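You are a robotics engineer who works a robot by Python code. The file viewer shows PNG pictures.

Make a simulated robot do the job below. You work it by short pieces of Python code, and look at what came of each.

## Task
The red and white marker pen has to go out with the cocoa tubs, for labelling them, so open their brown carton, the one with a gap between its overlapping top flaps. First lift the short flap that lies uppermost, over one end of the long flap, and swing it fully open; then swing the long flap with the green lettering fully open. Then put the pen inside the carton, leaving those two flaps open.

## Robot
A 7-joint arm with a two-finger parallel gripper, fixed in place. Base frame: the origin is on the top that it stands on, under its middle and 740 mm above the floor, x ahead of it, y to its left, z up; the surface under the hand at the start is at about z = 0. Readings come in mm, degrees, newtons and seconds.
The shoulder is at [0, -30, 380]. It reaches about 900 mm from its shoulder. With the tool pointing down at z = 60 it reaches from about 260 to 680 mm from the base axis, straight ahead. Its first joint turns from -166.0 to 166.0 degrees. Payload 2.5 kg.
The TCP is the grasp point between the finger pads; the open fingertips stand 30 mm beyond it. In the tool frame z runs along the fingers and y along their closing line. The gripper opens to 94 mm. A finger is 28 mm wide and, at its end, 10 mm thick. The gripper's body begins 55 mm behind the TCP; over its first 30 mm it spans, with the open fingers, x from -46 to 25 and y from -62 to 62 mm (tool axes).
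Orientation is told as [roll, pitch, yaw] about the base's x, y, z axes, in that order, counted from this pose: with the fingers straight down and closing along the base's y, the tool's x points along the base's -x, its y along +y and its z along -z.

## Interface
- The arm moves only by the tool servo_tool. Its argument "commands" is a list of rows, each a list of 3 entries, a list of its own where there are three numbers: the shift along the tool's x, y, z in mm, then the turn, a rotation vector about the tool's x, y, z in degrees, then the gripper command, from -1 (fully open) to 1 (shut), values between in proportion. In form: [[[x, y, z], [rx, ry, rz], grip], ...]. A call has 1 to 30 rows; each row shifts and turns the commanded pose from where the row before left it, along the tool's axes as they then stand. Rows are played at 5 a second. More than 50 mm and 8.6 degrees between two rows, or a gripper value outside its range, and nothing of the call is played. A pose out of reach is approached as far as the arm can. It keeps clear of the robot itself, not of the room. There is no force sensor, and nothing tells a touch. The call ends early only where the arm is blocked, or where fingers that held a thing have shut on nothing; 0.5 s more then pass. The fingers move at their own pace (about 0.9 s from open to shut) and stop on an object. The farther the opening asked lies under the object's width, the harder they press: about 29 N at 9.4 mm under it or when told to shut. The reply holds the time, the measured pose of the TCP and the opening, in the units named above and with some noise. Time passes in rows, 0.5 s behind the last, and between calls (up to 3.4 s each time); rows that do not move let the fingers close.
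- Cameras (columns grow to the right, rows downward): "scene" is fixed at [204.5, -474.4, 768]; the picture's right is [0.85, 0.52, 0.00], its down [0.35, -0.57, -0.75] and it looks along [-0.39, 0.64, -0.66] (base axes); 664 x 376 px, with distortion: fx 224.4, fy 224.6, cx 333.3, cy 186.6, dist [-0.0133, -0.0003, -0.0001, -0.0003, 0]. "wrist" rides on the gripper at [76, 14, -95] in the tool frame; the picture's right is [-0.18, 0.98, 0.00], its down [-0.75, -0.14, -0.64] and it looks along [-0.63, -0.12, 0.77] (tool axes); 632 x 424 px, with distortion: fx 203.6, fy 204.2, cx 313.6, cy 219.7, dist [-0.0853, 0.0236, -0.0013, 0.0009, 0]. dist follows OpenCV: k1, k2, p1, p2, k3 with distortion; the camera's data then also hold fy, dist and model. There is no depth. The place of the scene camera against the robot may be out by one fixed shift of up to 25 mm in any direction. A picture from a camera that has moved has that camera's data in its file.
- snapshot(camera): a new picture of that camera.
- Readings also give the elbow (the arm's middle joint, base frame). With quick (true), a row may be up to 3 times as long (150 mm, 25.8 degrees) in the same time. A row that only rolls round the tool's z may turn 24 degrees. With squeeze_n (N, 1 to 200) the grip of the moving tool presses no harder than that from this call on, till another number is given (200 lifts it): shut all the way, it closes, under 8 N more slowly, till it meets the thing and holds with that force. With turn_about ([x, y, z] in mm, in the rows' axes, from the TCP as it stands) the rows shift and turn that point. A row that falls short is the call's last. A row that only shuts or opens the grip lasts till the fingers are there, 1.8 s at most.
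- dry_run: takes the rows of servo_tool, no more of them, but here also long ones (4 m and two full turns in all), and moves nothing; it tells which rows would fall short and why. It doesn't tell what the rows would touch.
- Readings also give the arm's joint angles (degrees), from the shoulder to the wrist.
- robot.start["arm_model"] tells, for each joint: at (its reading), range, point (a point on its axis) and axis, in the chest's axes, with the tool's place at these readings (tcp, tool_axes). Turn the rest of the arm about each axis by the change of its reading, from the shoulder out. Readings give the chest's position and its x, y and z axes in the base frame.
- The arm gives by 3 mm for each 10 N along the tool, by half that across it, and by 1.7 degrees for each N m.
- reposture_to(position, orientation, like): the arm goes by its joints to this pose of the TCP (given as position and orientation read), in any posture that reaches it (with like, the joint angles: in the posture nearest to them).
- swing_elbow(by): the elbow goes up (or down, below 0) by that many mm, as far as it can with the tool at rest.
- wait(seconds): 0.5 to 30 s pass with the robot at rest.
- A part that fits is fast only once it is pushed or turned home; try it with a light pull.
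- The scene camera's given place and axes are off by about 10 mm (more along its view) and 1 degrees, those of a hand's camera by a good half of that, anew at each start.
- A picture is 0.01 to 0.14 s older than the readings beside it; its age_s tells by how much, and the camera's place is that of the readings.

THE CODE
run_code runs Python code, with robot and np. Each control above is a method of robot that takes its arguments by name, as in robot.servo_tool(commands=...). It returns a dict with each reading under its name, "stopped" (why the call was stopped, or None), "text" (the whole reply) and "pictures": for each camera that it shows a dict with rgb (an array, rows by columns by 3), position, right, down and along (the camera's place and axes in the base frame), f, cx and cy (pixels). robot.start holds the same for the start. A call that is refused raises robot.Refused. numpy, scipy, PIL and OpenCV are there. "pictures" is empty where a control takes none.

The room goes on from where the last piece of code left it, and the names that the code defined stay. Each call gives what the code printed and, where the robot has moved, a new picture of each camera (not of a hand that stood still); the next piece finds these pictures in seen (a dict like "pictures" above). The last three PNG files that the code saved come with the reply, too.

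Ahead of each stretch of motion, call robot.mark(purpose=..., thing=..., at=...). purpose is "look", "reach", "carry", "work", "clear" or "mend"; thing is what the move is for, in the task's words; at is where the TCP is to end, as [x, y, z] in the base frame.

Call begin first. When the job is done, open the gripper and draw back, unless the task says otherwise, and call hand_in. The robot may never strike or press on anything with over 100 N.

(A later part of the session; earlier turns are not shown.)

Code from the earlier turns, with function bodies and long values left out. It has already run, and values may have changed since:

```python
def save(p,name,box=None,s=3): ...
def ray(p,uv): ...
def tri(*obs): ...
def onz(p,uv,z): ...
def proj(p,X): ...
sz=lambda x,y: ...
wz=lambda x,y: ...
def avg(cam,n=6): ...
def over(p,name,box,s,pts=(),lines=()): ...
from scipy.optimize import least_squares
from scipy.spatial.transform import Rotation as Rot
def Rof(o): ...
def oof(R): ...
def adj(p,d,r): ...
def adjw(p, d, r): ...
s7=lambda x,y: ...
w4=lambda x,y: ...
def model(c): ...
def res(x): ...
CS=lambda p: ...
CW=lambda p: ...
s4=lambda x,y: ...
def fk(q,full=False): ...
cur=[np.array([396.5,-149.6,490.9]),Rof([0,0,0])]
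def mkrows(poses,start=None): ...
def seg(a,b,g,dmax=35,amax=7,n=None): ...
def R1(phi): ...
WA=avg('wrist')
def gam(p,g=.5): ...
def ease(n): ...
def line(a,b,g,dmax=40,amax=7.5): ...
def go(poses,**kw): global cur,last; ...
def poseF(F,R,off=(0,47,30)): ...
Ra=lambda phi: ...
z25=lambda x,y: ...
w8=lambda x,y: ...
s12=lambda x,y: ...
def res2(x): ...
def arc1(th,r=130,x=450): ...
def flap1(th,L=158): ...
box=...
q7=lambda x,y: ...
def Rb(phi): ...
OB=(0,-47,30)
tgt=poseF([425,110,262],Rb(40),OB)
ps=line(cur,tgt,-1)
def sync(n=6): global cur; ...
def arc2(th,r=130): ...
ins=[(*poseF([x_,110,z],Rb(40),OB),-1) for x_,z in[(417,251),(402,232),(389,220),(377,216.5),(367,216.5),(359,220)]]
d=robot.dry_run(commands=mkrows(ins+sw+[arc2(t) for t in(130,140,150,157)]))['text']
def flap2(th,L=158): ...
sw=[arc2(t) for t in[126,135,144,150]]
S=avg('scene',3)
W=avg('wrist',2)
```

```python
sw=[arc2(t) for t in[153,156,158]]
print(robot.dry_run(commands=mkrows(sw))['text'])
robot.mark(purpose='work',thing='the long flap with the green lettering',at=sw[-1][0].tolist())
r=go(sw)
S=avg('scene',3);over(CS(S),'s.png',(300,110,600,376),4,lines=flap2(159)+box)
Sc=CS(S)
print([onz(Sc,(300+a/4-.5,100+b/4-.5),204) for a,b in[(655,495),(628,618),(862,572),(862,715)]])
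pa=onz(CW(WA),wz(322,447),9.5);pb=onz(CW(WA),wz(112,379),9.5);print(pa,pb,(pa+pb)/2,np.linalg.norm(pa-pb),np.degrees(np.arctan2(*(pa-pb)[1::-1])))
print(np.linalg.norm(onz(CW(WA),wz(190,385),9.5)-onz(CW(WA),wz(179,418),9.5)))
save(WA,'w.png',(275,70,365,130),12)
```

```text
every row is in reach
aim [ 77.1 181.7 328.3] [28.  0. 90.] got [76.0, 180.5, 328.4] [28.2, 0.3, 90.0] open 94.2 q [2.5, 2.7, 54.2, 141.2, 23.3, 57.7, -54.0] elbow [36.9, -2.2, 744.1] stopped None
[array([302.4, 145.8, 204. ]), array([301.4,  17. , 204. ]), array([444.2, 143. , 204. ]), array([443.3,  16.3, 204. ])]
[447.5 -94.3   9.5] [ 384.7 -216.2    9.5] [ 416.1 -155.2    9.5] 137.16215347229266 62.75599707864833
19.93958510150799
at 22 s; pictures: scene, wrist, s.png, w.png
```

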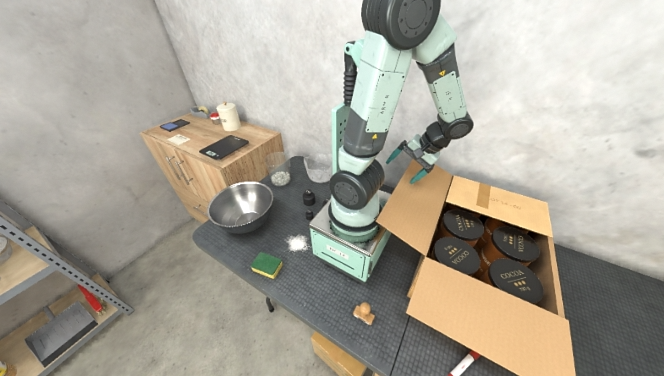

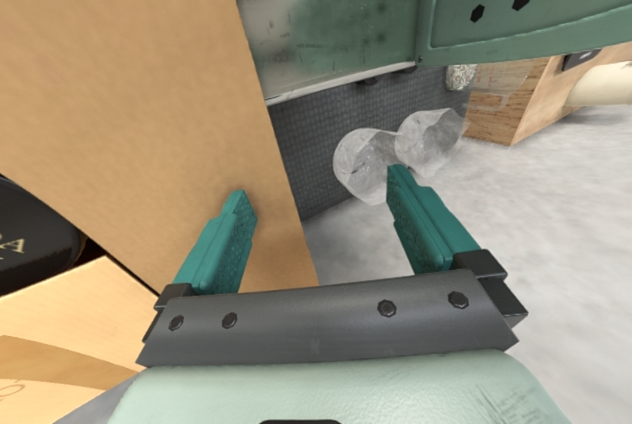

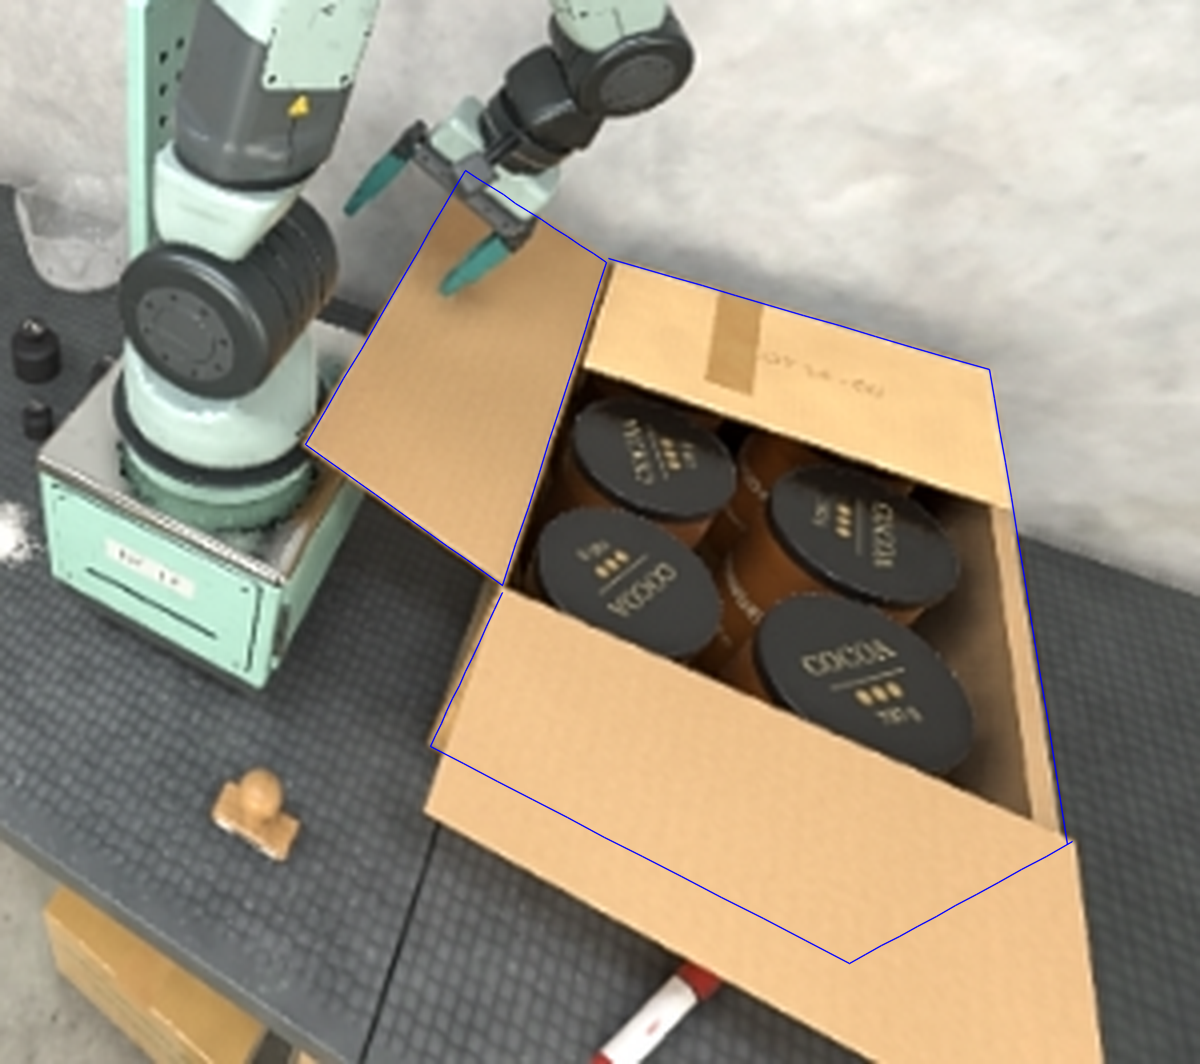

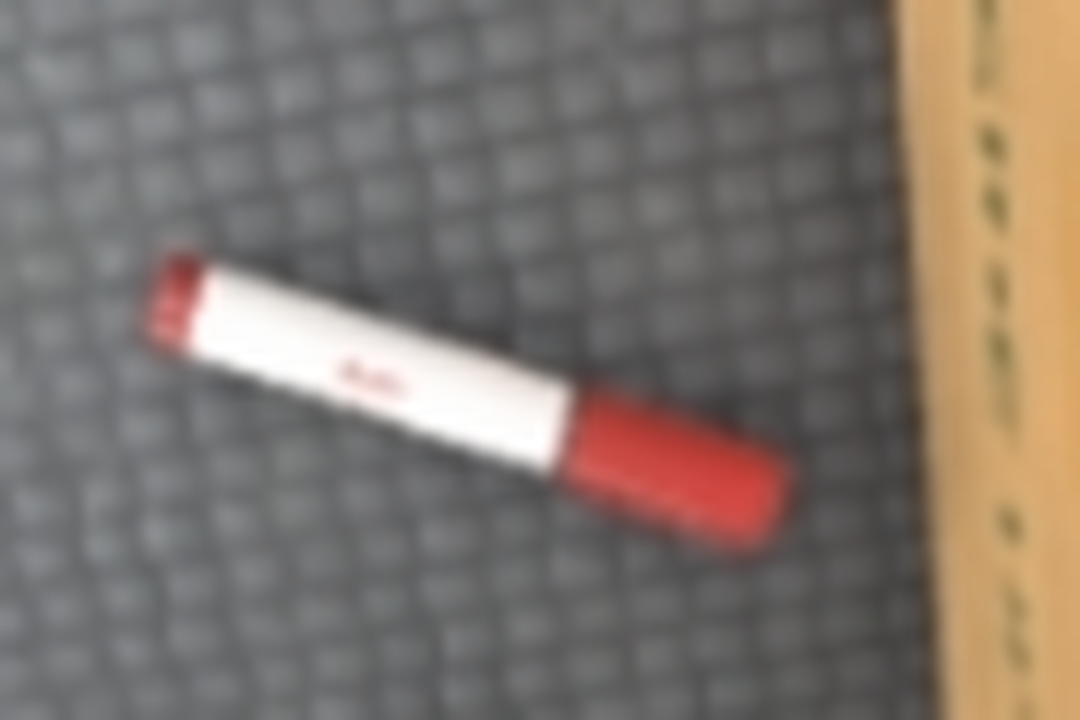

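```python
from scipy.interpolate import PchipInterpolator, CubicSpline
from scipy.spatial.transform import Slerp
def Rp(yaw,al): return Rot.from_euler('z',yaw,degrees=True).as_matrix()@Rof([0,-al,0])
def spline(wps,dmax=42,amax=7.5):
    P=np.array([w_[0] for w_ in wps],float);Rs=Rot.from_matrix([w_[1] for w_ in wps]);G=[w_[2] for w_ in wps]
    t=np.r_[0,np.cumsum(np.linalg.norm(np.diff(P,axis=0),axis=1))];cs=CubicSpline(t,P,bc_type='natural');sl=Slerp(t,Rs)
    u=np.linspace(0,t[-1],600);p=cs(u);R=sl(u)
    c=np.r_[0,np.cumsum(np.maximum(np.linalg.norm(np.diff(p,axis=0),axis=1)/dmax,np.degrees((R[:-1].inv()*R[1:]).magnitude())/amax))]
    n=int(np.ceil(c[-1]))+1;uu=np.clip(np.interp(ease(n)*c[-1],c,u),0,t[-1])
    return [(cs(a),sl(a).as_matrix(),float(np.interp(a,t,G))) for a in uu]
def grid(xs,ys,zs): return np.array([[a,b,c] for a in np.linspace(*xs,5) for b in np.linspace(*ys,7) for c in np.linspace(*zs,5)])
HP=np.vstack([grid((-14,14),(-57,57),(-55,30)),grid((-46,25),(-62,62),(-110,-55)),grid((25,105),(-3,32),(-135,-85)),grid((-42,42),(-45,45),(-245,-110))])
def dbox(P,lo,hi): return np.linalg.norm(np.maximum(0,np.maximum(np.array(lo)-P,P-np.array(hi))),axis=1).min()
def clear(p,R,extra=None):
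    P=p+(HP if extra is None else np.vstack([HP,extra]))@R.T
    return np.array([dbox(P,[225,-220,228],[527,-60,236]),dbox(P,[225,-61,0],[527,354,234]),P[:,2].min()])
AL=43;YW=62.8;Rg=Rp(YW,AL);ud=np.array([np.cos(np.radians(YW)),np.sin(np.radians(YW)),0])
pc=np.array([416.1,-155.2,0])
Gp=pc-4*ud+[0,0,2.5]-Rg@np.array([14,0,30]);print(Gp,Rg[:,2]*100,'wrist',Gp-205*Rg[:,2],clear(Gp,Rg))
pre=Gp-55*ud+[0,0,45]
wps=[(*cur,-1),([135,175,375],Rb(64),-1),([325,10,395],Rof([12,0,82]),-.7),([372,-225,355],Rp(68,22),-.1),([362,-295,245],Rp(YW,36),-.1),([362,-262,130],Rg,-.1),(pre,Rg,-.1)]
ps=spline(wps)
for p,R,g in ps:print(p,oof(R),round(g,2),clear(p,R))
print(len(ps),robot.dry_run(commands=mkrows(ps+[(Gp,Rg,-.1)]))['text'])
```

```text
[ 409.6 -167.8   34. ] [ 31.2  60.7 -73.1] wrist [ 345.7 -292.2  183.9] [30.1 53.5  2.5]
[ 92.5 181.  342.2] [27.5  0.  90. ] -1.0 [243.3 110.6 289.3]
[124.7 177.3 368.3] [26.3  0.  90. ] -1.0 [245.3 103.2 316.1]
[159.9 166.6 387.4] [24.3  0.1 89. ] -0.96 [236.  105.7 336.6]
[195.7 148.2 397.7] [21.9  0.2 87.7] -0.91 [222.9 114.6 348.6]
[229.5 124.3 401.5] [19.7  0.2 86.4] -0.86 [204.9 120.  354. ]
[260.4  96.5 401.2] [17.5  0.2 85.1] -0.82 [183.  121.4 355.4]
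[288.2  65.5 399. ] [15.4  0.2 83.9] -0.77 [159.7 120.9 354.9]
[312.3  31.7 396.3] [13.3  0.1 82.7] -0.73 [138.  119.9 353.9]
[332.4  -4.7 394.5] [11.1 -1.3 81. ] -0.66 [122.7 119.8 353.8]
[347.9 -43.3 393.9] [ 8.9 -4.6 78.6] -0.57 [118.5 120.5 354.5]
[359.3 -83.3 393. ] [ 6.8 -8.1 76.2] -0.47 [118.8 125.9 354.8]
[ 366.9 -124.1  389.8] [  4.8 -11.8  73.8] -0.37 [117.  136.4 353. ]
[ 371.2 -164.8  382.1] [  2.9 -15.6  71.5] -0.27 [110.7 141.8 346.7]
[ 372.4 -203.7  367.6] [  1.  -19.6  69.3] -0.16 [ 97.9 150.  333.7]
[ 371.3 -238.3  344.7] [ -0.1 -23.8  67.4] -0.1 [ 75.6 159.4 311.6]
[ 368.8 -266.6  314.3] [ -0.2 -28.1  65.8] -0.1 [ 50.  169.1 281.1]
[ 365.3 -286.6  278.1] [ -0.1 -32.4  64.2] -0.1 [ 29.4 177.6 245.2]
[ 361.3 -295.6  237.9] [ -0.  -36.4  62.8] -0.1 [ 24.4 182.7 205.4]
[ 358.1 -291.9  196.7] [ -0.  -38.8  62.8] -0.1 [ 42.9 178.4 164.5]
[ 358.  -278.   157.5] [  0.  -41.2  62.8] -0.1 [ 31.  164.  125.7]
[ 364.1 -256.6  122.5] [  0.  -43.   62.8] -0.1 [ 31.1 142.2  91. ]
[ 376.9 -230.5   92.7] [  0.  -43.   62.8] -0.1 [ 30.1 116.1  61.2]
[ 384.5 -216.8   79. ] [  0.  -43.   62.8] -0.1 [ 37.6 102.4  47.5]
23 every row is in reach
at 22 s; pictures: scene, wrist
```

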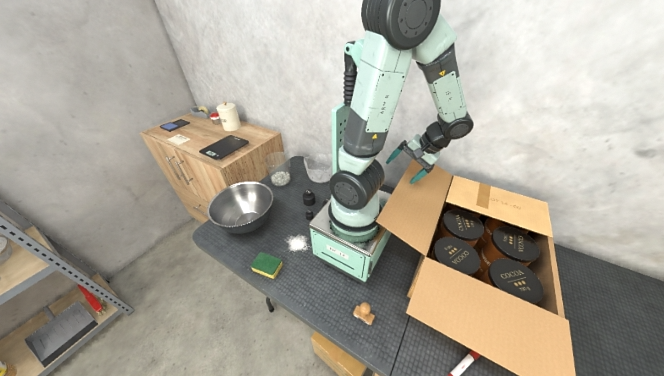

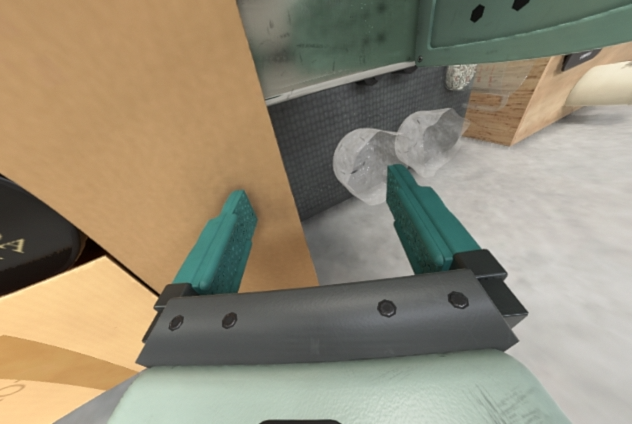

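```python
robot.mark(purpose='clear',thing='the long flap with the green lettering',at=ps[8][0].tolist())
r=go(ps[:9])
W2=avg('wrist',4);save(gam(W2,.6),'w.png',(100,0,500,300),3.5)
S2=avg('scene',3);over(CS(S2),'s.png',(300,110,600,376),4,lines=flap2(159)+box)
```

```text
aim [332.4  -4.7 394.5] [11.1 -1.3 81. ] got [332.1, -4.6, 395.1] [11.2, -1.2, 81.2] open 78.0 q [24.7, 7.5, 29.3, 115.8, 0.1, 68.3, -76.6] elbow [79.7, -48.4, 733.8] stopped None
at 25 s; pictures: scene, wrist, w.png, s.png
```

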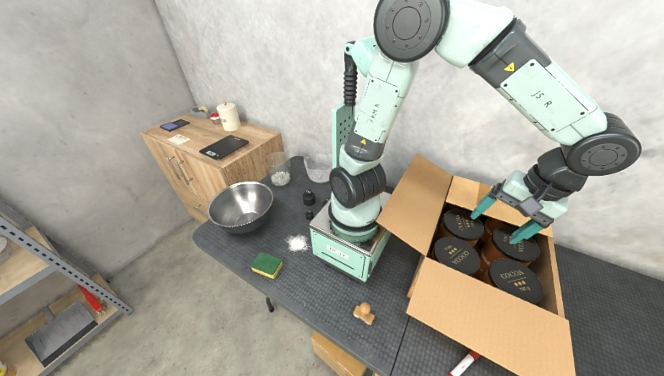

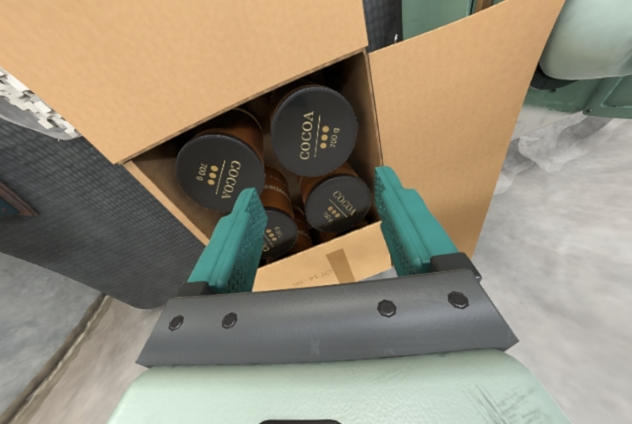

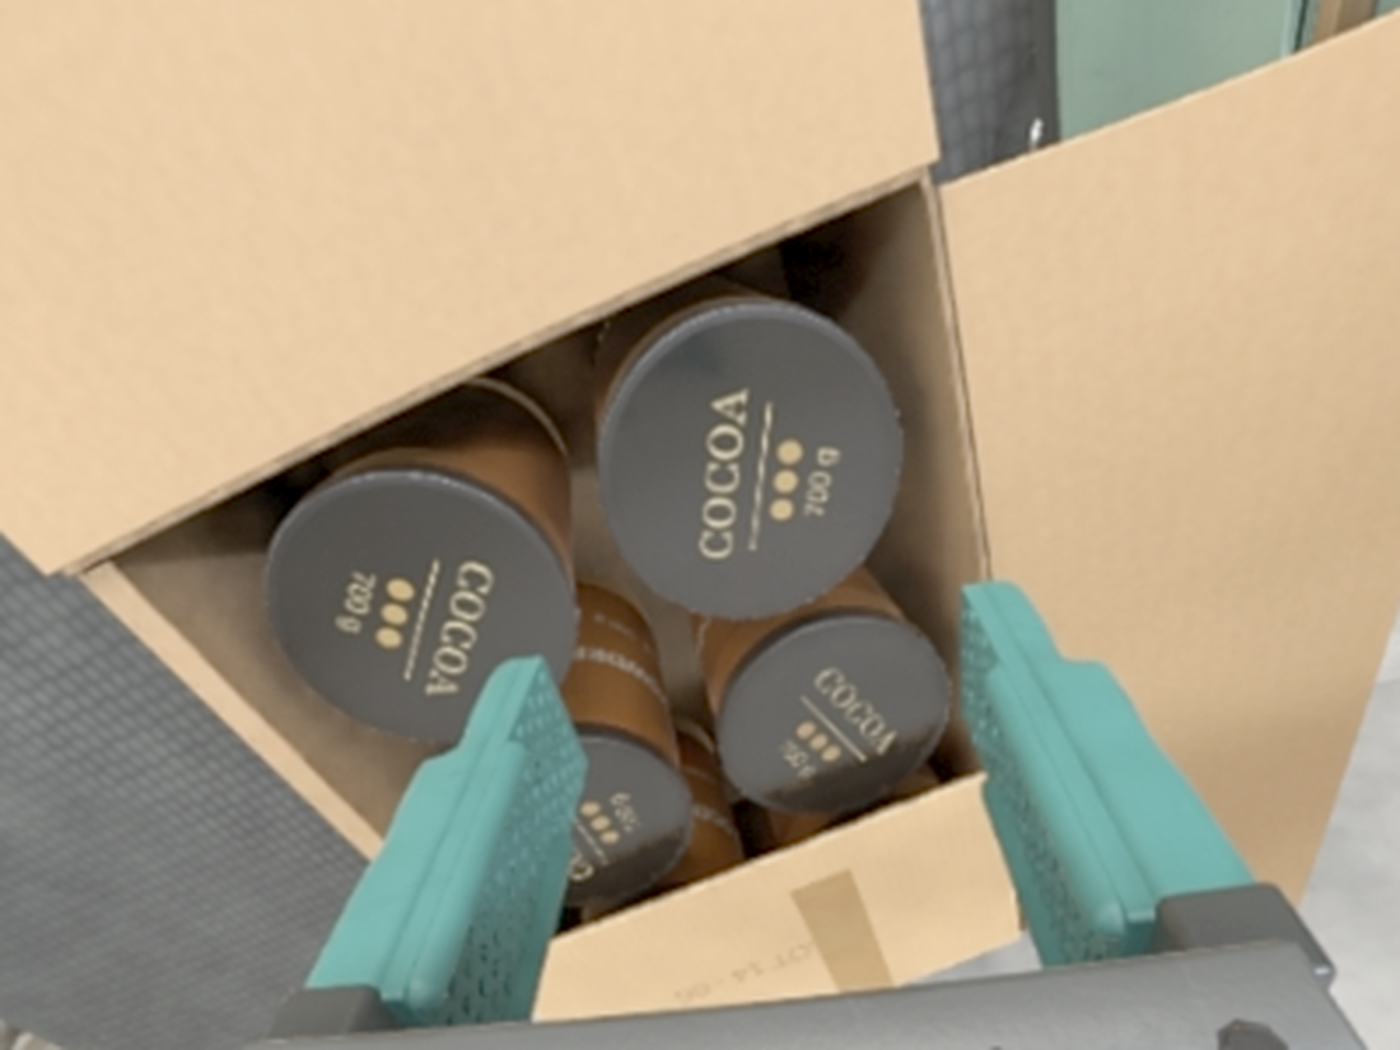

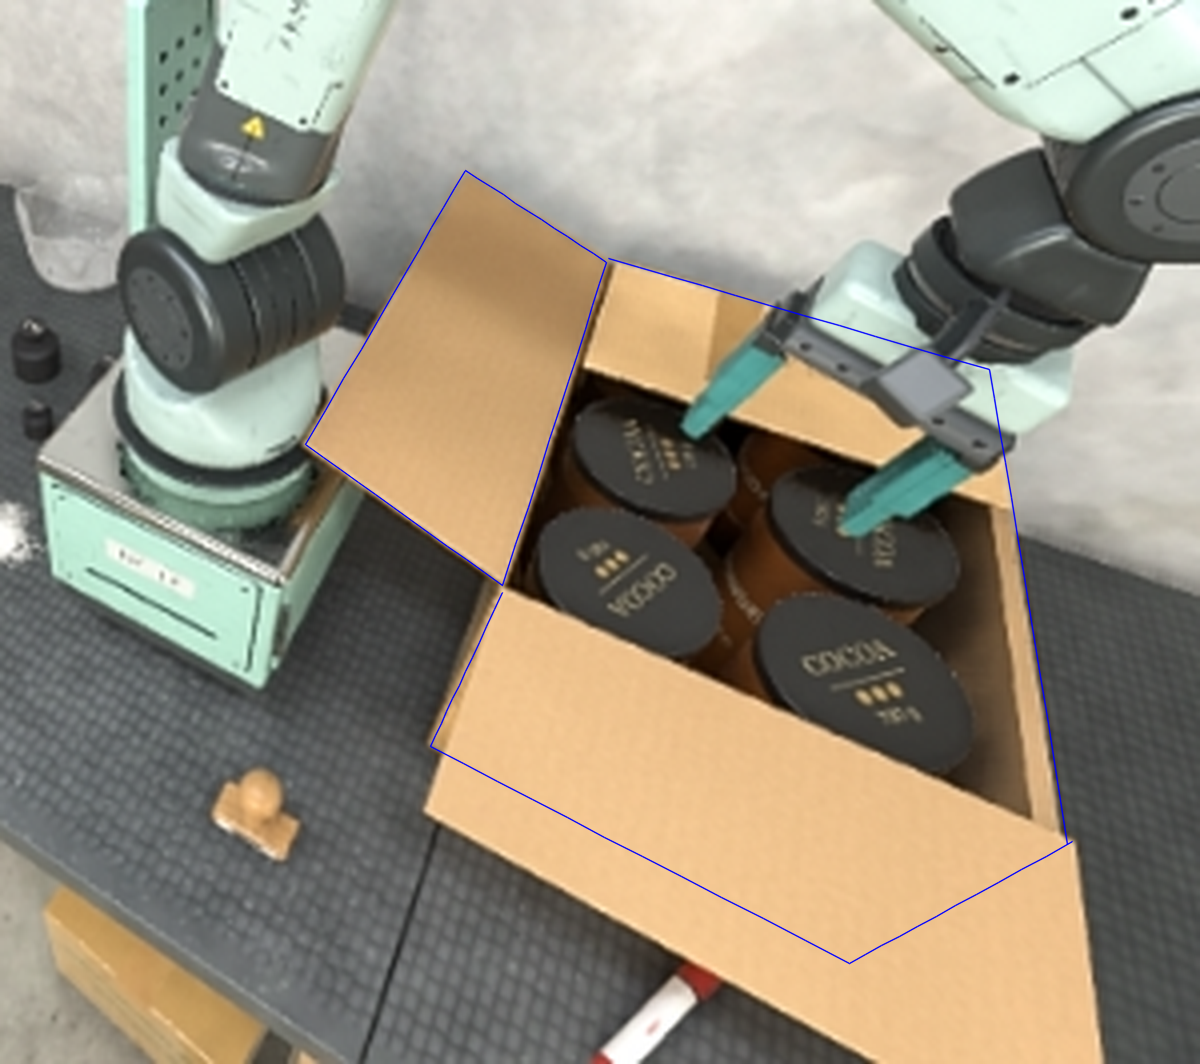

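```python
Wc=CW(W2);v35=lambda x,y:(100+x/3.5-.5,y/3.5-.5);q4=lambda x,y:(300+x/4-.5,110+y/4-.5)
for a,b in[((786,481),(610,564)),((394,614),(879,693)),((819,741),(671,454)),((601,822),(844,520))]:print('dots',*tri((Wc,v35(*a)),(CS(S2),q4(*b))))
print('rim corner',*tri((Wc,v35(115,562)),(CS(S2),q4(1035,828))))
rims={'A':[(600,470),(640,355),(745,299),(850,345),(902,440),(865,565),(745,620),(640,580)],'B':[(267,595),(305,505),(395,466),(500,500),(572,600),(400,737),(310,688)],'C':[(719,720),(760,640),(845,613),(920,635),(950,695),(910,780),(820,814),(745,785)],'D':[(590,736),(655,752),(691,805),(665,875),(590,905)]}
for k,v in rims.items():
    P=np.array([onz(Wc,v35(*a),202)[:2] for a in v]);o=least_squares(lambda c:np.linalg.norm(P-c[:2],axis=1)-c[2],[*P.mean(0),57]);print(k,o.x)
robot.mark(purpose='reach',thing='the red and white marker pen',at=Gp.tolist())
r=go(ps[9:20])
print(fk(r['joint angles'],True)[2])
```

```text
dots [288.7  21.8 204.7] [np.float64(0.42003075481500385), np.float64(0.42003075481503205)]
dots [451.5   5.9 206.3] [np.float64(0.01610918402770799), np.float64(0.016109184027639226)]
dots [312.4 147.2 209.1] [np.float64(0.39143140489365874), np.float64(0.3914314048936503)]
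dots [428.7 139.5 212.4] [np.float64(0.3085601876324727), np.float64(0.30856018763252263)]
rim corner [515.3 -55.6 223.8] [np.float64(1.2653893711021134), np.float64(1.2653893711022544)]
A [300.2  17.7  60.6]
B [443.9  16.   60.2]
C [300.6 146.2  61. ]
D [444.1 146.9  60. ]
aim [ 358.  -278.   157.5] [  0.  -41.2  62.8] got [358.5, -277.4, 157.4] [0.1, -40.9, 62.8] open 52.1 q [64.2, 50.9, 17.4, 105.8, 32.6, 47.8, -140.8] elbow [142.0, -300.9, 583.3] stopped None
[[   0.   -30.   270. ]
 [   0.   -30.   380. ]
 [  37.  -106.6  449.2]
 [ 143.3 -300.9  583.1]
 [ 204.3 -351.5  506.4]
 [ 296.7 -396.9  311.4]
 [ 317.6 -356.   258.6]]
at 28 s; pictures: scene, wrist
```

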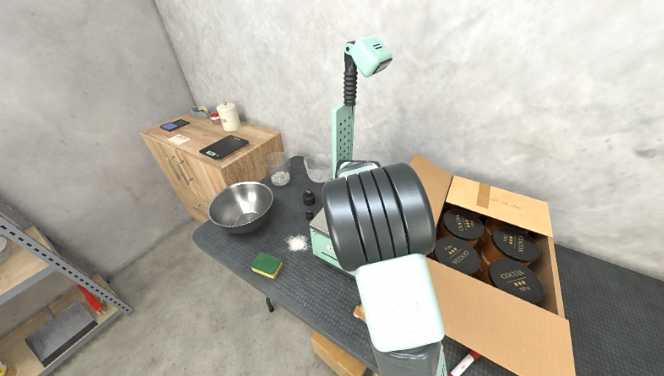

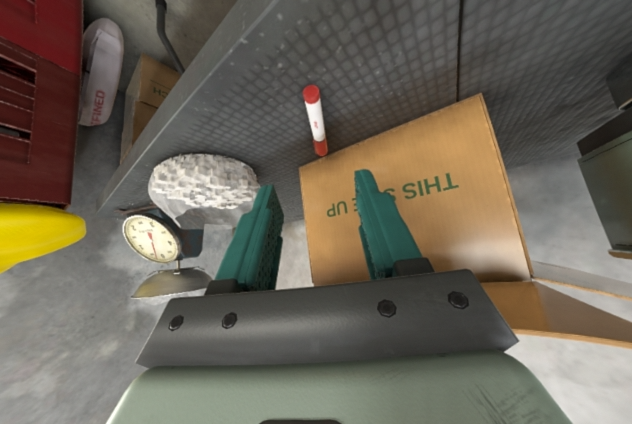

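```python
W3=avg('wrist',3)
over(CW(W3),'w3.png',(270,65,370,175),8,pts=[pa,pb],lines=box[:3])
r=go(ps[20:])
print(fk(r['joint angles'],True)[2])
W4=avg('wrist',3)
over(CW(W4),'w.png',(220,60,420,260),5,pts=[pa,pb],lines=box[:1])
```

```text
aim [ 384.5 -216.8   79. ] [  0.  -43.   62.8] got [385.9, -217.4, 79.6] [0.2, -42.8, 62.8] open 52.1 q [60.8, 61.9, 21.1, 106.9, 37.6, 35.9, -145.8] elbow [176.2, -318.3, 520.2] stopped None
[[   0.   -30.   270. ]
 [   0.   -30.   380. ]
 [  47.2 -114.5  431.7]
 [ 177.1 -319.4  521.6]
 [ 237.6 -346.5  433.6]
 [ 321.6 -341.1  229.7]
 [ 343.1 -298.6  178.4]]
at 29 s; pictures: scene, wrist, w3.png, w.png
```

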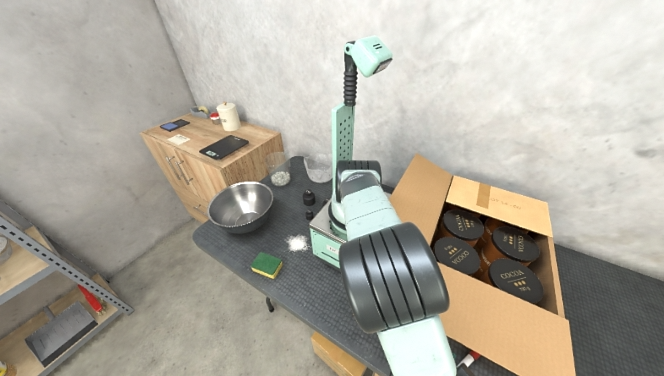

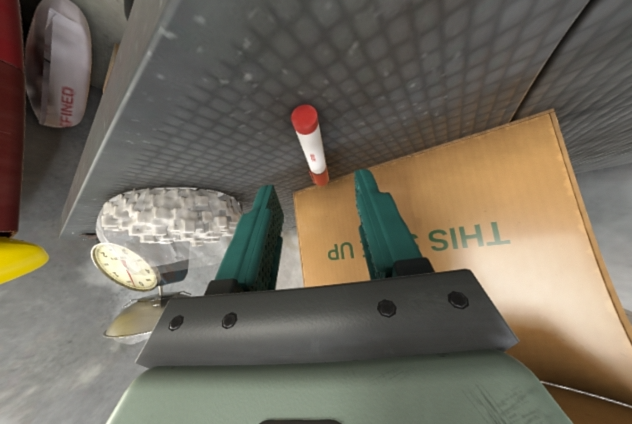

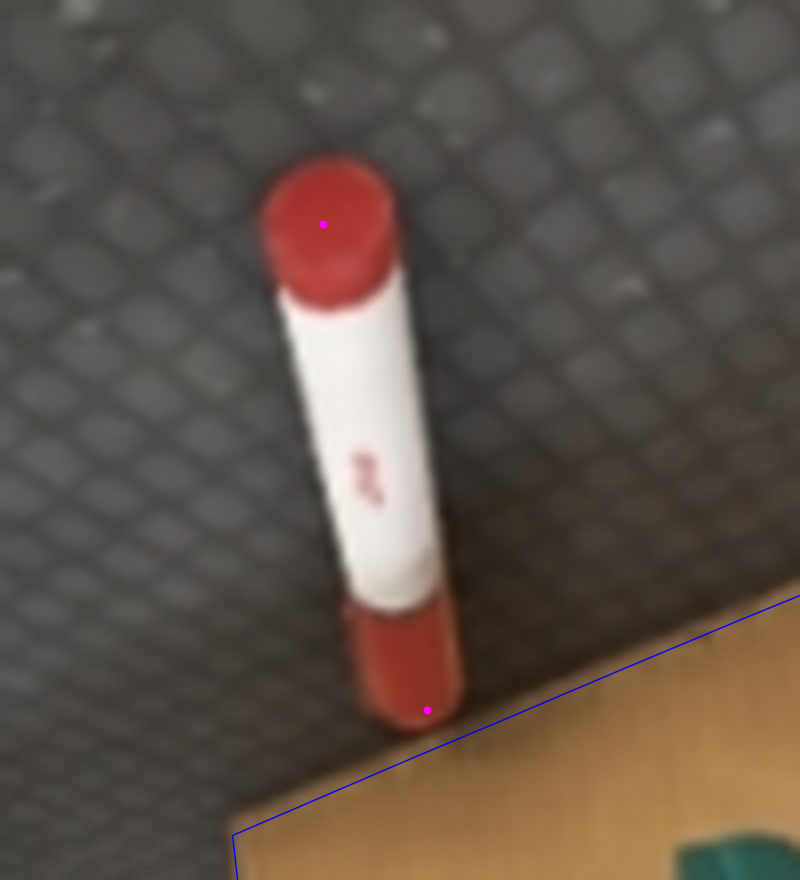

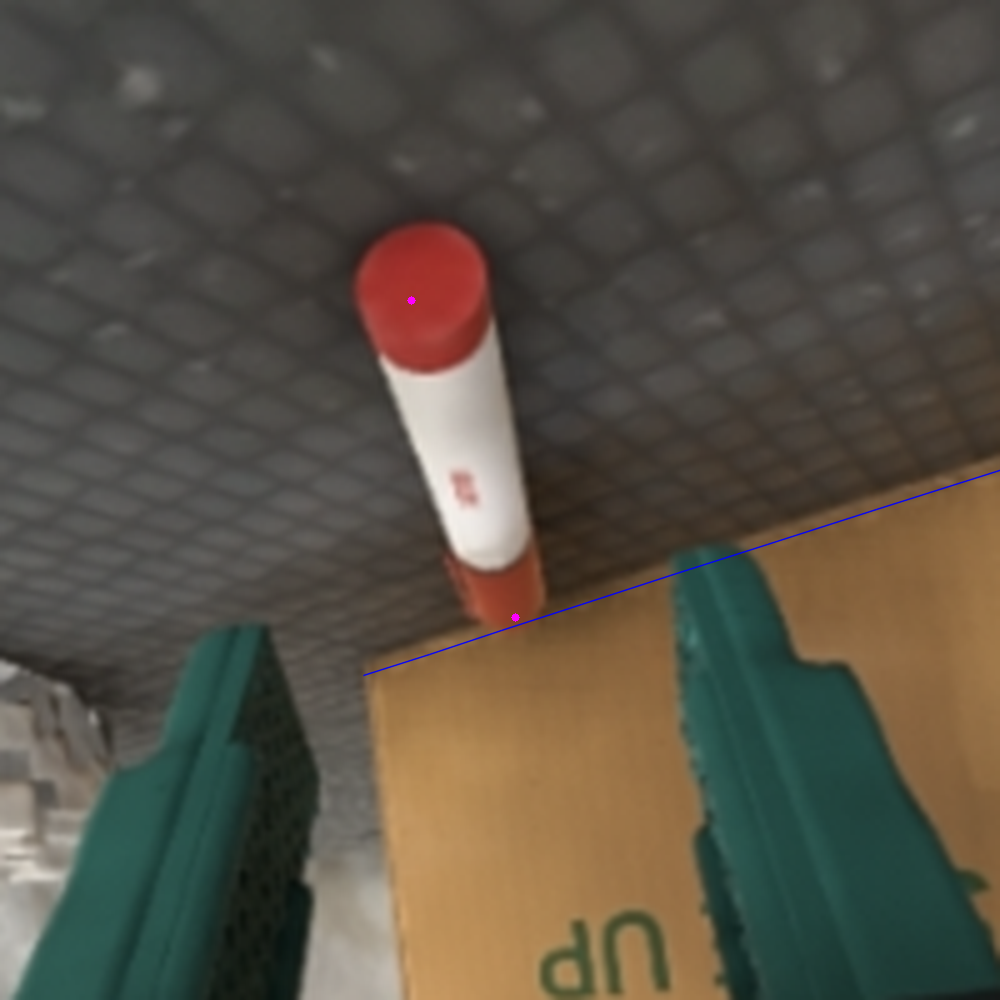

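```python
Gp=pc-5*ud+[0,0,2.0]-Rg@np.array([14,0,30])
a=cur[0]
ps=[(a+(Gp-a)*t,Rg,-.1) for t in(.2,.5,.78,.94,1)]
robot.mark(purpose='reach',thing='the red and white marker pen',at=Gp.tolist())
r=go(ps+[(Gp,Rg,1)],squeeze_n=15)
W5=avg('wrist',3)
over(CW(W5),'w.png',(220,80,420,280),5,pts=[pa,pb],lines=box[:1])
```

```text
aim [ 409.1 -168.7   33.5] [ -0.  -43.   62.8] got [408.5, -170.5, 34.8] [0.2, -42.8, 62.7] open 15.8 q [57.8, 69.4, 24.9, 106.0, 39.7, 27.3, -146.8] elbow [198.9, -323.6, 477.5] stopped None
at 33 s; pictures: scene, wrist, w.png
```

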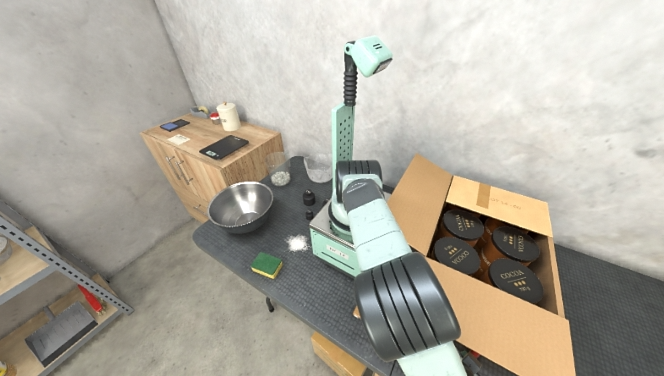

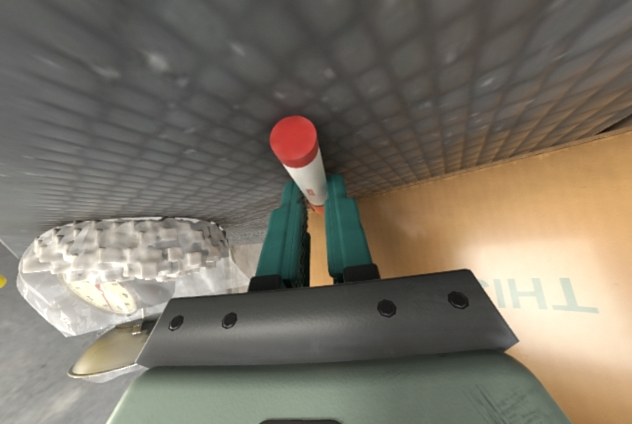

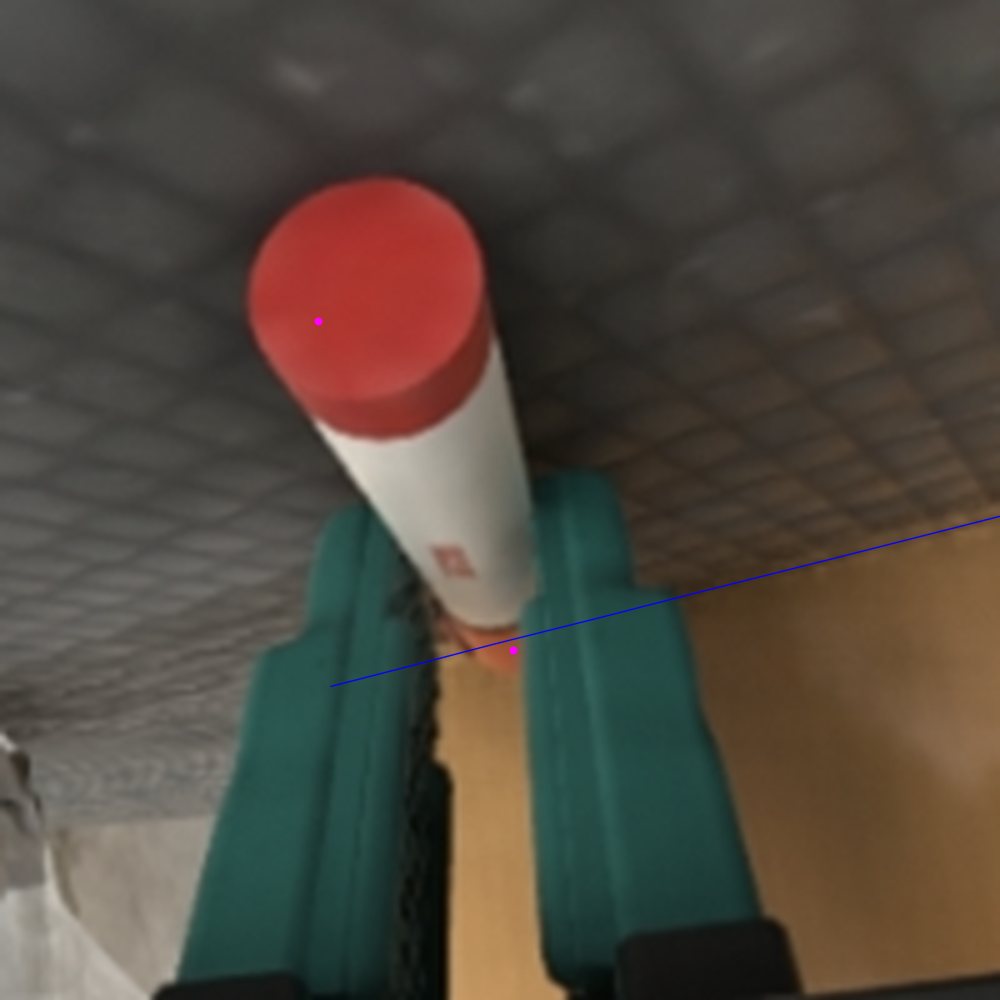

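```python
PEN=np.array([Rg.T@(pc+[0,0,9+dz]+ud*t-Gp) for t in np.linspace(-69,69,15) for dz in(-9,11)])
Rl=Rp(74,AL);ul=np.array([np.cos(np.radians(74)),np.sin(np.radians(74)),0])
pen_t=Rg.T@(pc+[0,0,9]-Gp)
Lp=np.array([440,108,205+9+1.])-Rl@pen_t
wps=[(*cur,1),(Gp+[-9,-20,26],Rg,1),([374,-262,125],Rg,1),([366,-318,235],Rg,1),([380,-275,320],Rp(64,AL),1),([415,-100,335],Rp(70,AL),1),([432,40,312],Rl,1),(Lp+[-1,-6,35],Rl,1)]
ps=spline(wps,dmax=40)
for p,R,g in ps+[(Lp,Rl,1)]:print(p,oof(R),clear(p,R,PEN))
print(len(ps),robot.dry_run(commands=mkrows(ps+[(Lp,Rl,1)]))['text'])
```

```text
[ 404.  -180.1   48.8] [  0.  -43.   62.8] [28.7 44.1 15.4]
[ 393.1 -205.8   76.7] [  0.  -43.   62.8] [30.6 69.9 43.2]
[ 382.3 -234.8  101.2] [  0.  -43.   62.8] [27.7 98.9 67.8]
[ 373.5 -263.7  126.7] [  0.  -43.   62.8] [ 33.5 127.8  93.2]
[ 367.8 -289.4  156.1] [  0.  -43.   62.8] [ 44.5 153.5 122.6]
[ 365.1 -309.   190.2] [  0.  -43.   62.8] [ 53.2 173.1 156.7]
[ 365.6 -318.   228.5] [  0.  -43.   62.8] [ 26.5 182.  195. ]
[ 369.2 -311.8  267.1] [  0.  -43.   63.2] [ 16.7 175.7 233.6]
[ 375.1 -293.3  301.3] [  0.  -43.   63.7] [ 31.8 160.4 267.8]
[ 382.6 -264.6  327.1] [  0.  -43.   64.4] [ 57.6 140.8 293.6]
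[ 391.  -228.4  339.9] [ -0.  -43.   65.8] [ 70.4 115.9 306.4]
[ 399.  -189.8  342.5] [  0.  -43.   67.2] [ 73.   90.8 309. ]
[ 406.3 -151.1  339.9] [ -0.  -43.   68.4] [ 70.4  73.4 306.4]
[ 413.  -112.3  336. ] [  0.  -43.   69.6] [ 66.5  68.5 302.5]
[419.  -73.3 333.5] [  0.  -43.   70.7] [ 64.  66. 300.]
[424.4 -34.2 331.2] [ -0.  -43.   71.8] [ 61.8  63.8 297.8]
[428.8   4.6 325.5] [ -0.  -43.   72.9] [ 57.5  58.  292. ]
[432.1  41.2 311.3] [ -0. -43.  74.] [ 64.8  43.8 277.8]
[434.1  72.7 287.8] [ -0. -43.  74.] [ 42.4  20.3 254.3]
[434.8  87.4 274.5] [ -0. -43.  74.] [ 33.7   7.  241. ]
[435.8  93.4 239.5] [  0. -43.  74.] [ 14.   0. 206.]
20 every row is in reach
at 33 s; pictures: scene, wrist
```

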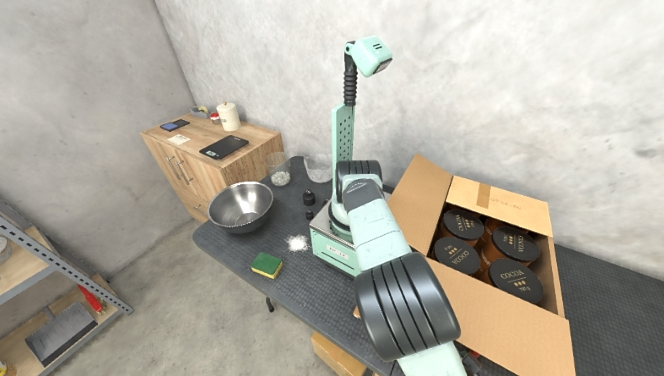

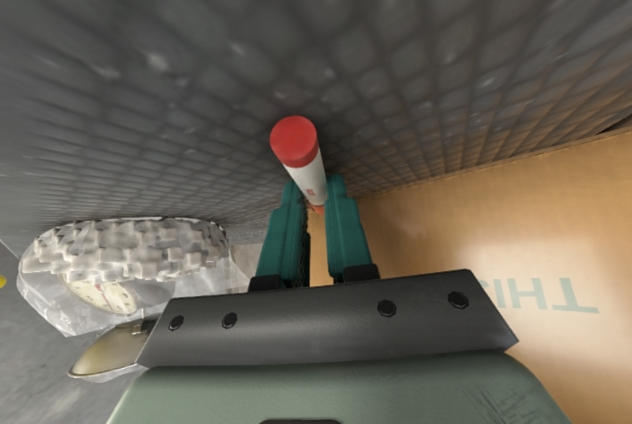

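```python
wps=[(*cur,1),(Gp+[-9,-20,26],Rg,1),([374,-264,125],Rg,1),([366,-327,245],Rg,1),([380,-280,325],Rp(64,AL),1),([415,-100,335],Rp(70,AL),1),([432,40,312],Rl,1),(Lp+[-1,-6,35],Rl,1)]
ps=spline(wps,dmax=40)
print(min(clear(p,R,PEN)[0] for p,R,g in ps))
robot.mark(purpose='carry',thing='the red and white marker pen',at=Lp.tolist())
r=go(ps)
W6=avg('wrist',3);S6=avg('scene',3)
circ=lambda c,z,r=60:[(np.array([c[0]+r*np.cos(a),c[1]+r*np.sin(a),z]),np.array([c[0]+r*np.cos(a+.15),c[1]+r*np.sin(a+.15),z])) for a in np.arange(0,6.28,.3)]
over(gam(CW(W6),.7),'w.png',(150,20,480,280),4,lines=circ((444,146.5),204),pts=[[433.2,148.3,203.7]])
pe=[cur[0]+cur[1]@(Rg.T@(pc+[0,0,9]+ud*t-Gp)) for t in(-68,68)]
over(CS(S6),'s.png',(390,130,664,376),4,lines=flap1(180),pts=pe)
```

```text
26.22152948467033
aim [434.8  87.4 274.5] [ -0. -43.  74.] got [436.2, 87.8, 274.1] [-0.1, -42.9, 74.2] open 15.7 q [33.0, 32.9, 37.7, 122.3, 51.1, 28.7, -121.3] elbow [200.5, -131.8, 670.4] stopped None
at 37 s; pictures: scene, wrist, w.png, s.png
```

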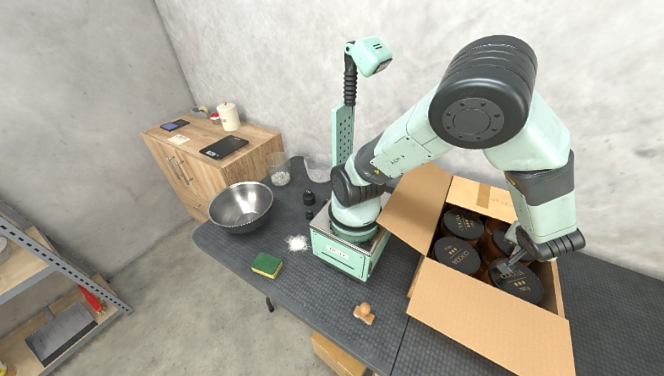

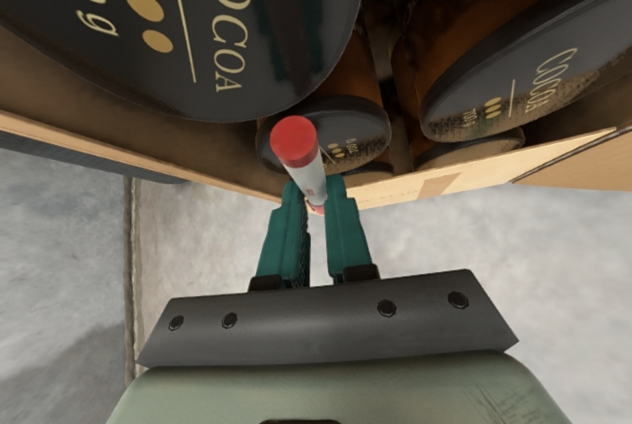

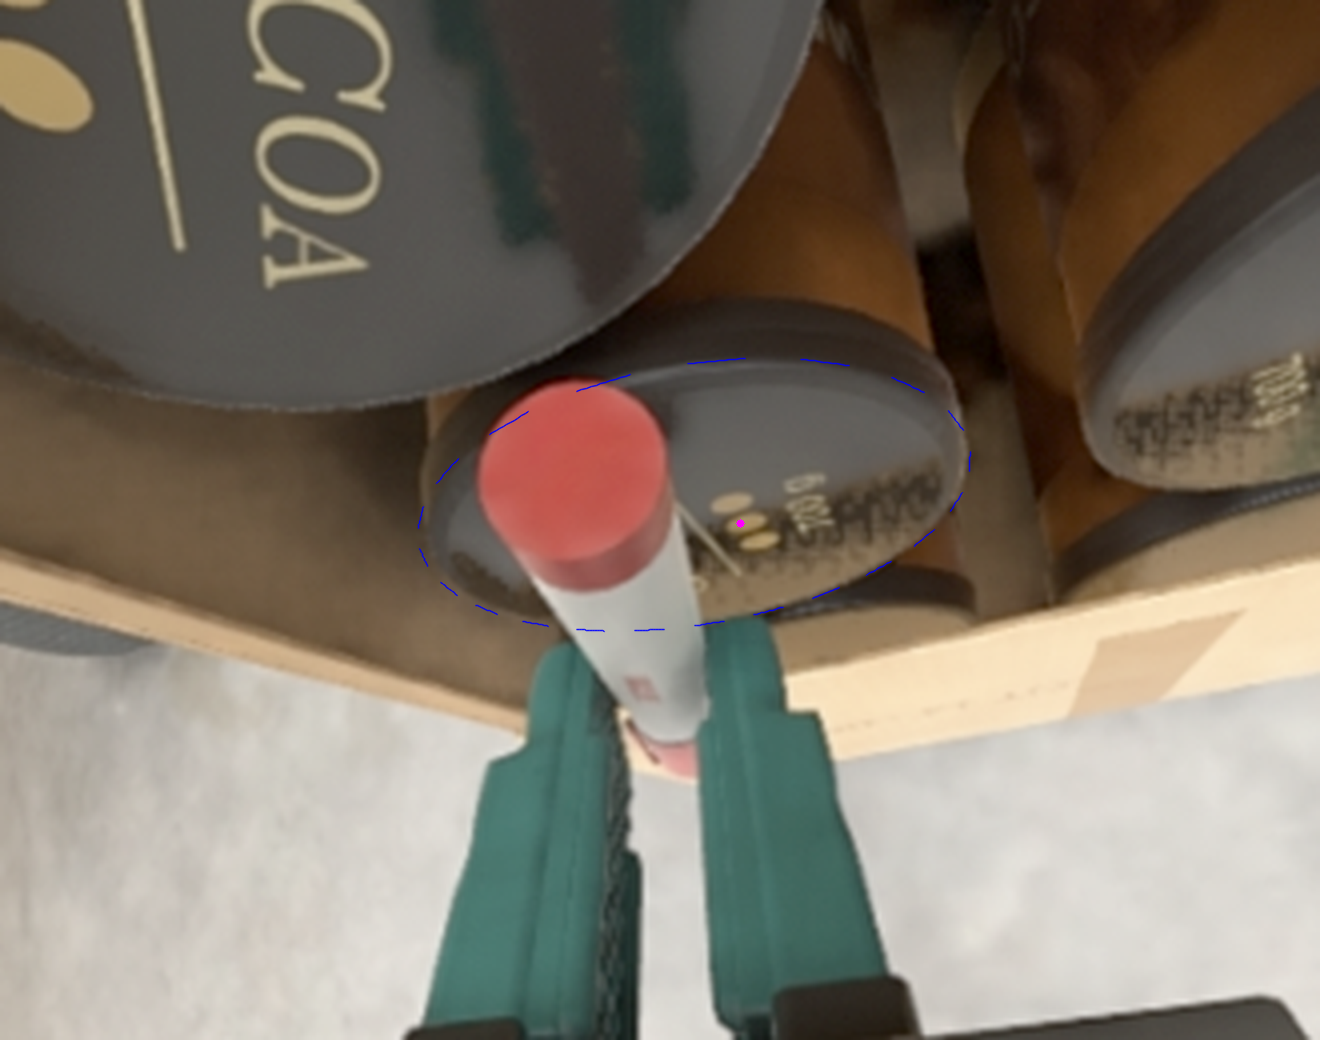

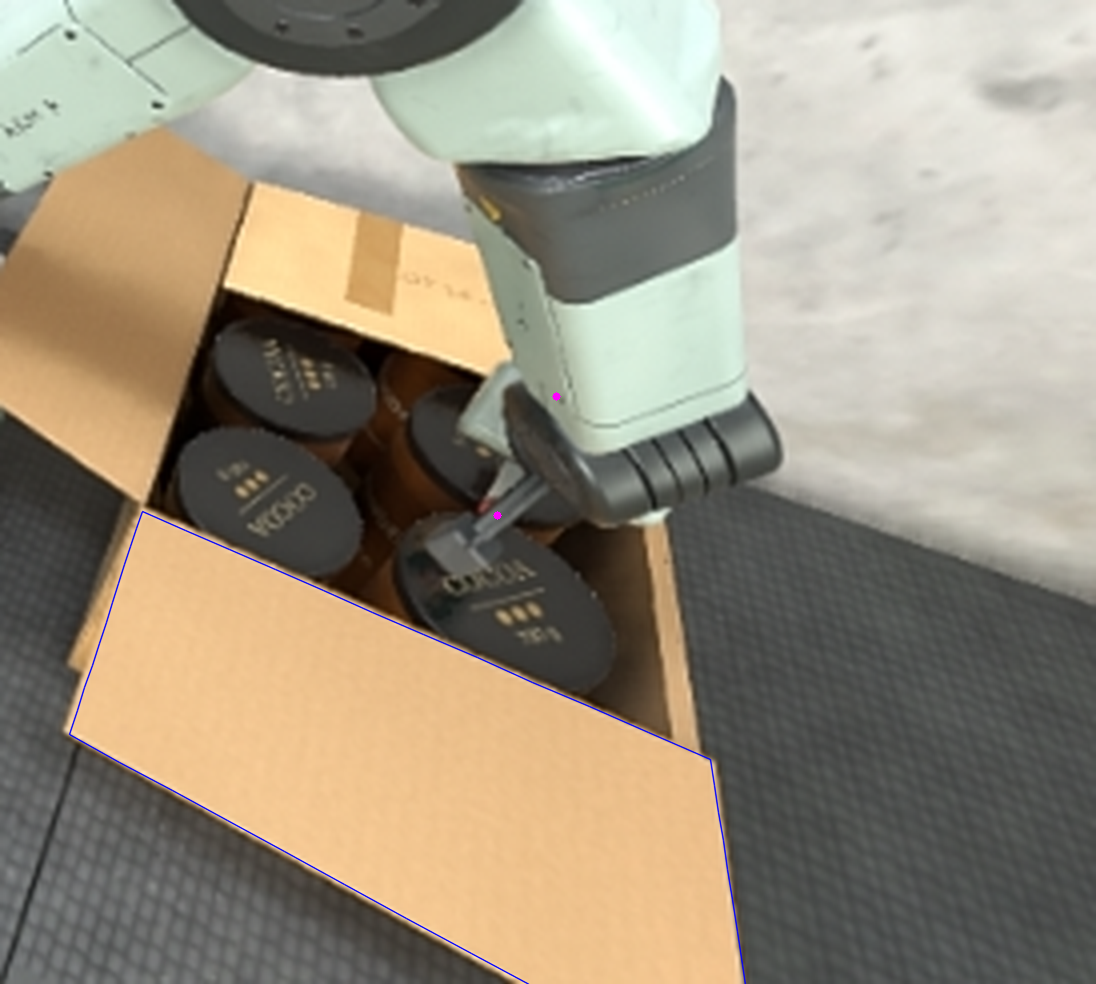

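```python
Lp[2]=238.7;a=cur[0]
robot.mark(purpose='carry',thing='the red and white marker pen',at=Lp.tolist())
r=go([(a+(Lp-a)*t,Rl,1) for t in(.3,.65,.9,1)])
save(r['pictures'].get('wrist') or avg('wrist',1),'w0.png',(150,20,480,280),3)
if not r['stopped'] and abs(r['position'][2]-Lp[2])<4:
    robot.mark(purpose='clear',thing='the red and white marker pen',at=Lp.tolist())
    r=go([(Lp,Rl,-.05)])
```

```text
aim [435.8  93.4 238.7] [  0. -43.  74.] got [434.0, 92.3, 241.5] [-0.1, -43.0, 74.0] open 15.7 q [32.9, 38.7, 38.4, 122.9, 53.8, 23.5, -127.1] elbow [224.9, -146.1, 646.3] stopped None
aim [435.8  93.4 238.7] [  0. -43.  74.] got [436.1, 92.3, 239.7] [-0.1, -43.0, 74.0] open 49.0 q [32.9, 38.9, 38.4, 122.9, 53.9, 23.4, -127.3] elbow [223.9, -147.6, 648.0] stopped None
at 40 s; pictures: scene, wrist, w0.png
```

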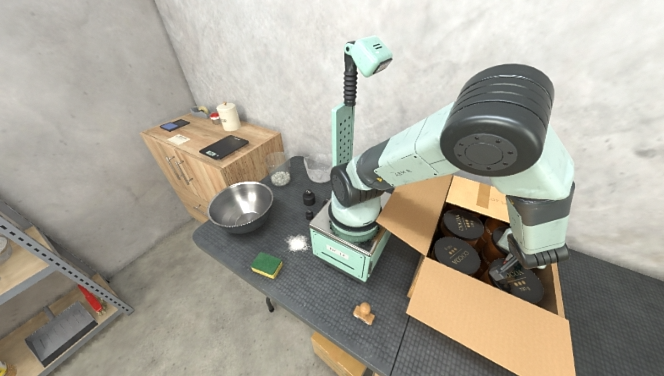

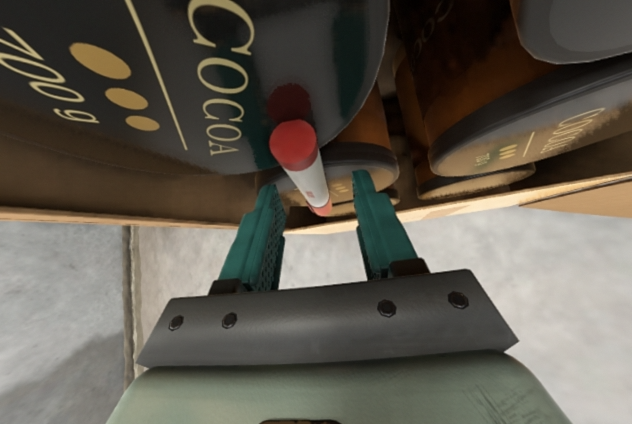

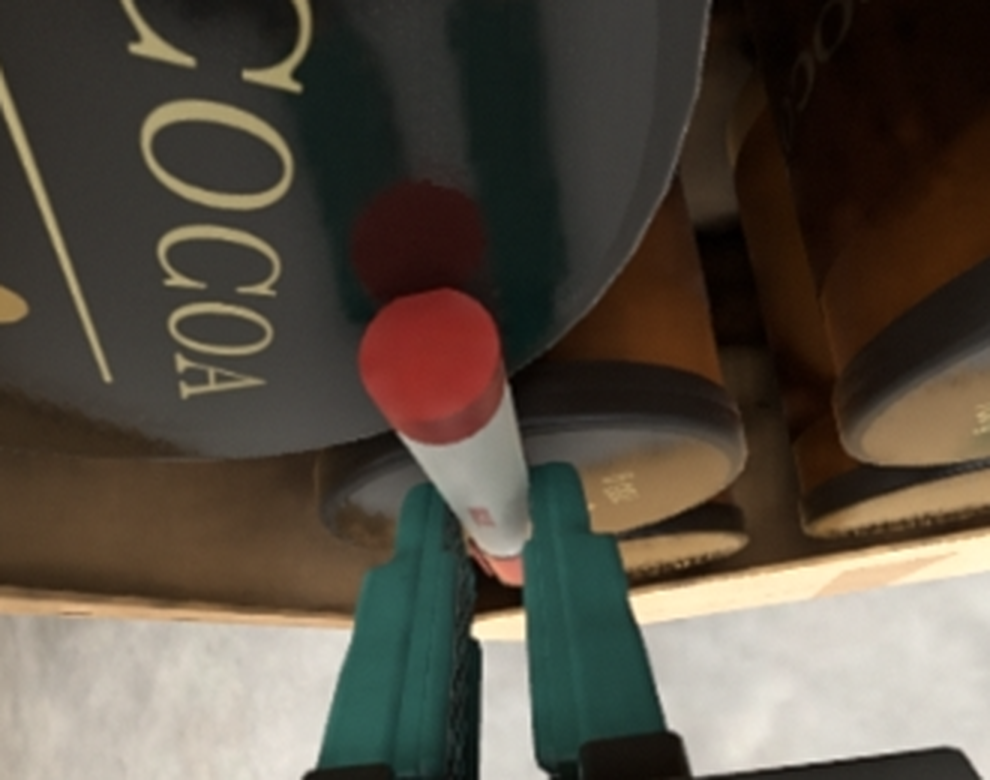

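```python
wps=[(*cur,-.05),(Lp+[-1,-4,50],Rp(74,37),-.5),([425,25,440],Rp(74,8),-1)]
ps=spline(wps,dmax=35)
robot.mark(purpose='clear',thing='the carton',at=[425,25,440])
r=go(ps,squeeze_n=200)
S7=avg('scene',3);W7=avg('wrist',3)
over(CS(S7),'s.png',(340,110,664,376),4,lines=flap1(180)+flap2(159))
save(gam(W7,.8),'w.png',(100,0,560,300),3)
```

```text
aim [425.  25. 440.] [-0. -8. 74.] got [423.7, 22.9, 440.4] [-0.2, -7.9, 73.7] open 91.4 q [9.1, 10.6, 14.8, 102.1, 5.1, 64.7, -70.5] elbow [102.3, -38.4, 732.0] stopped None
at 42 s; pictures: scene, wrist, s.png, w.png
```

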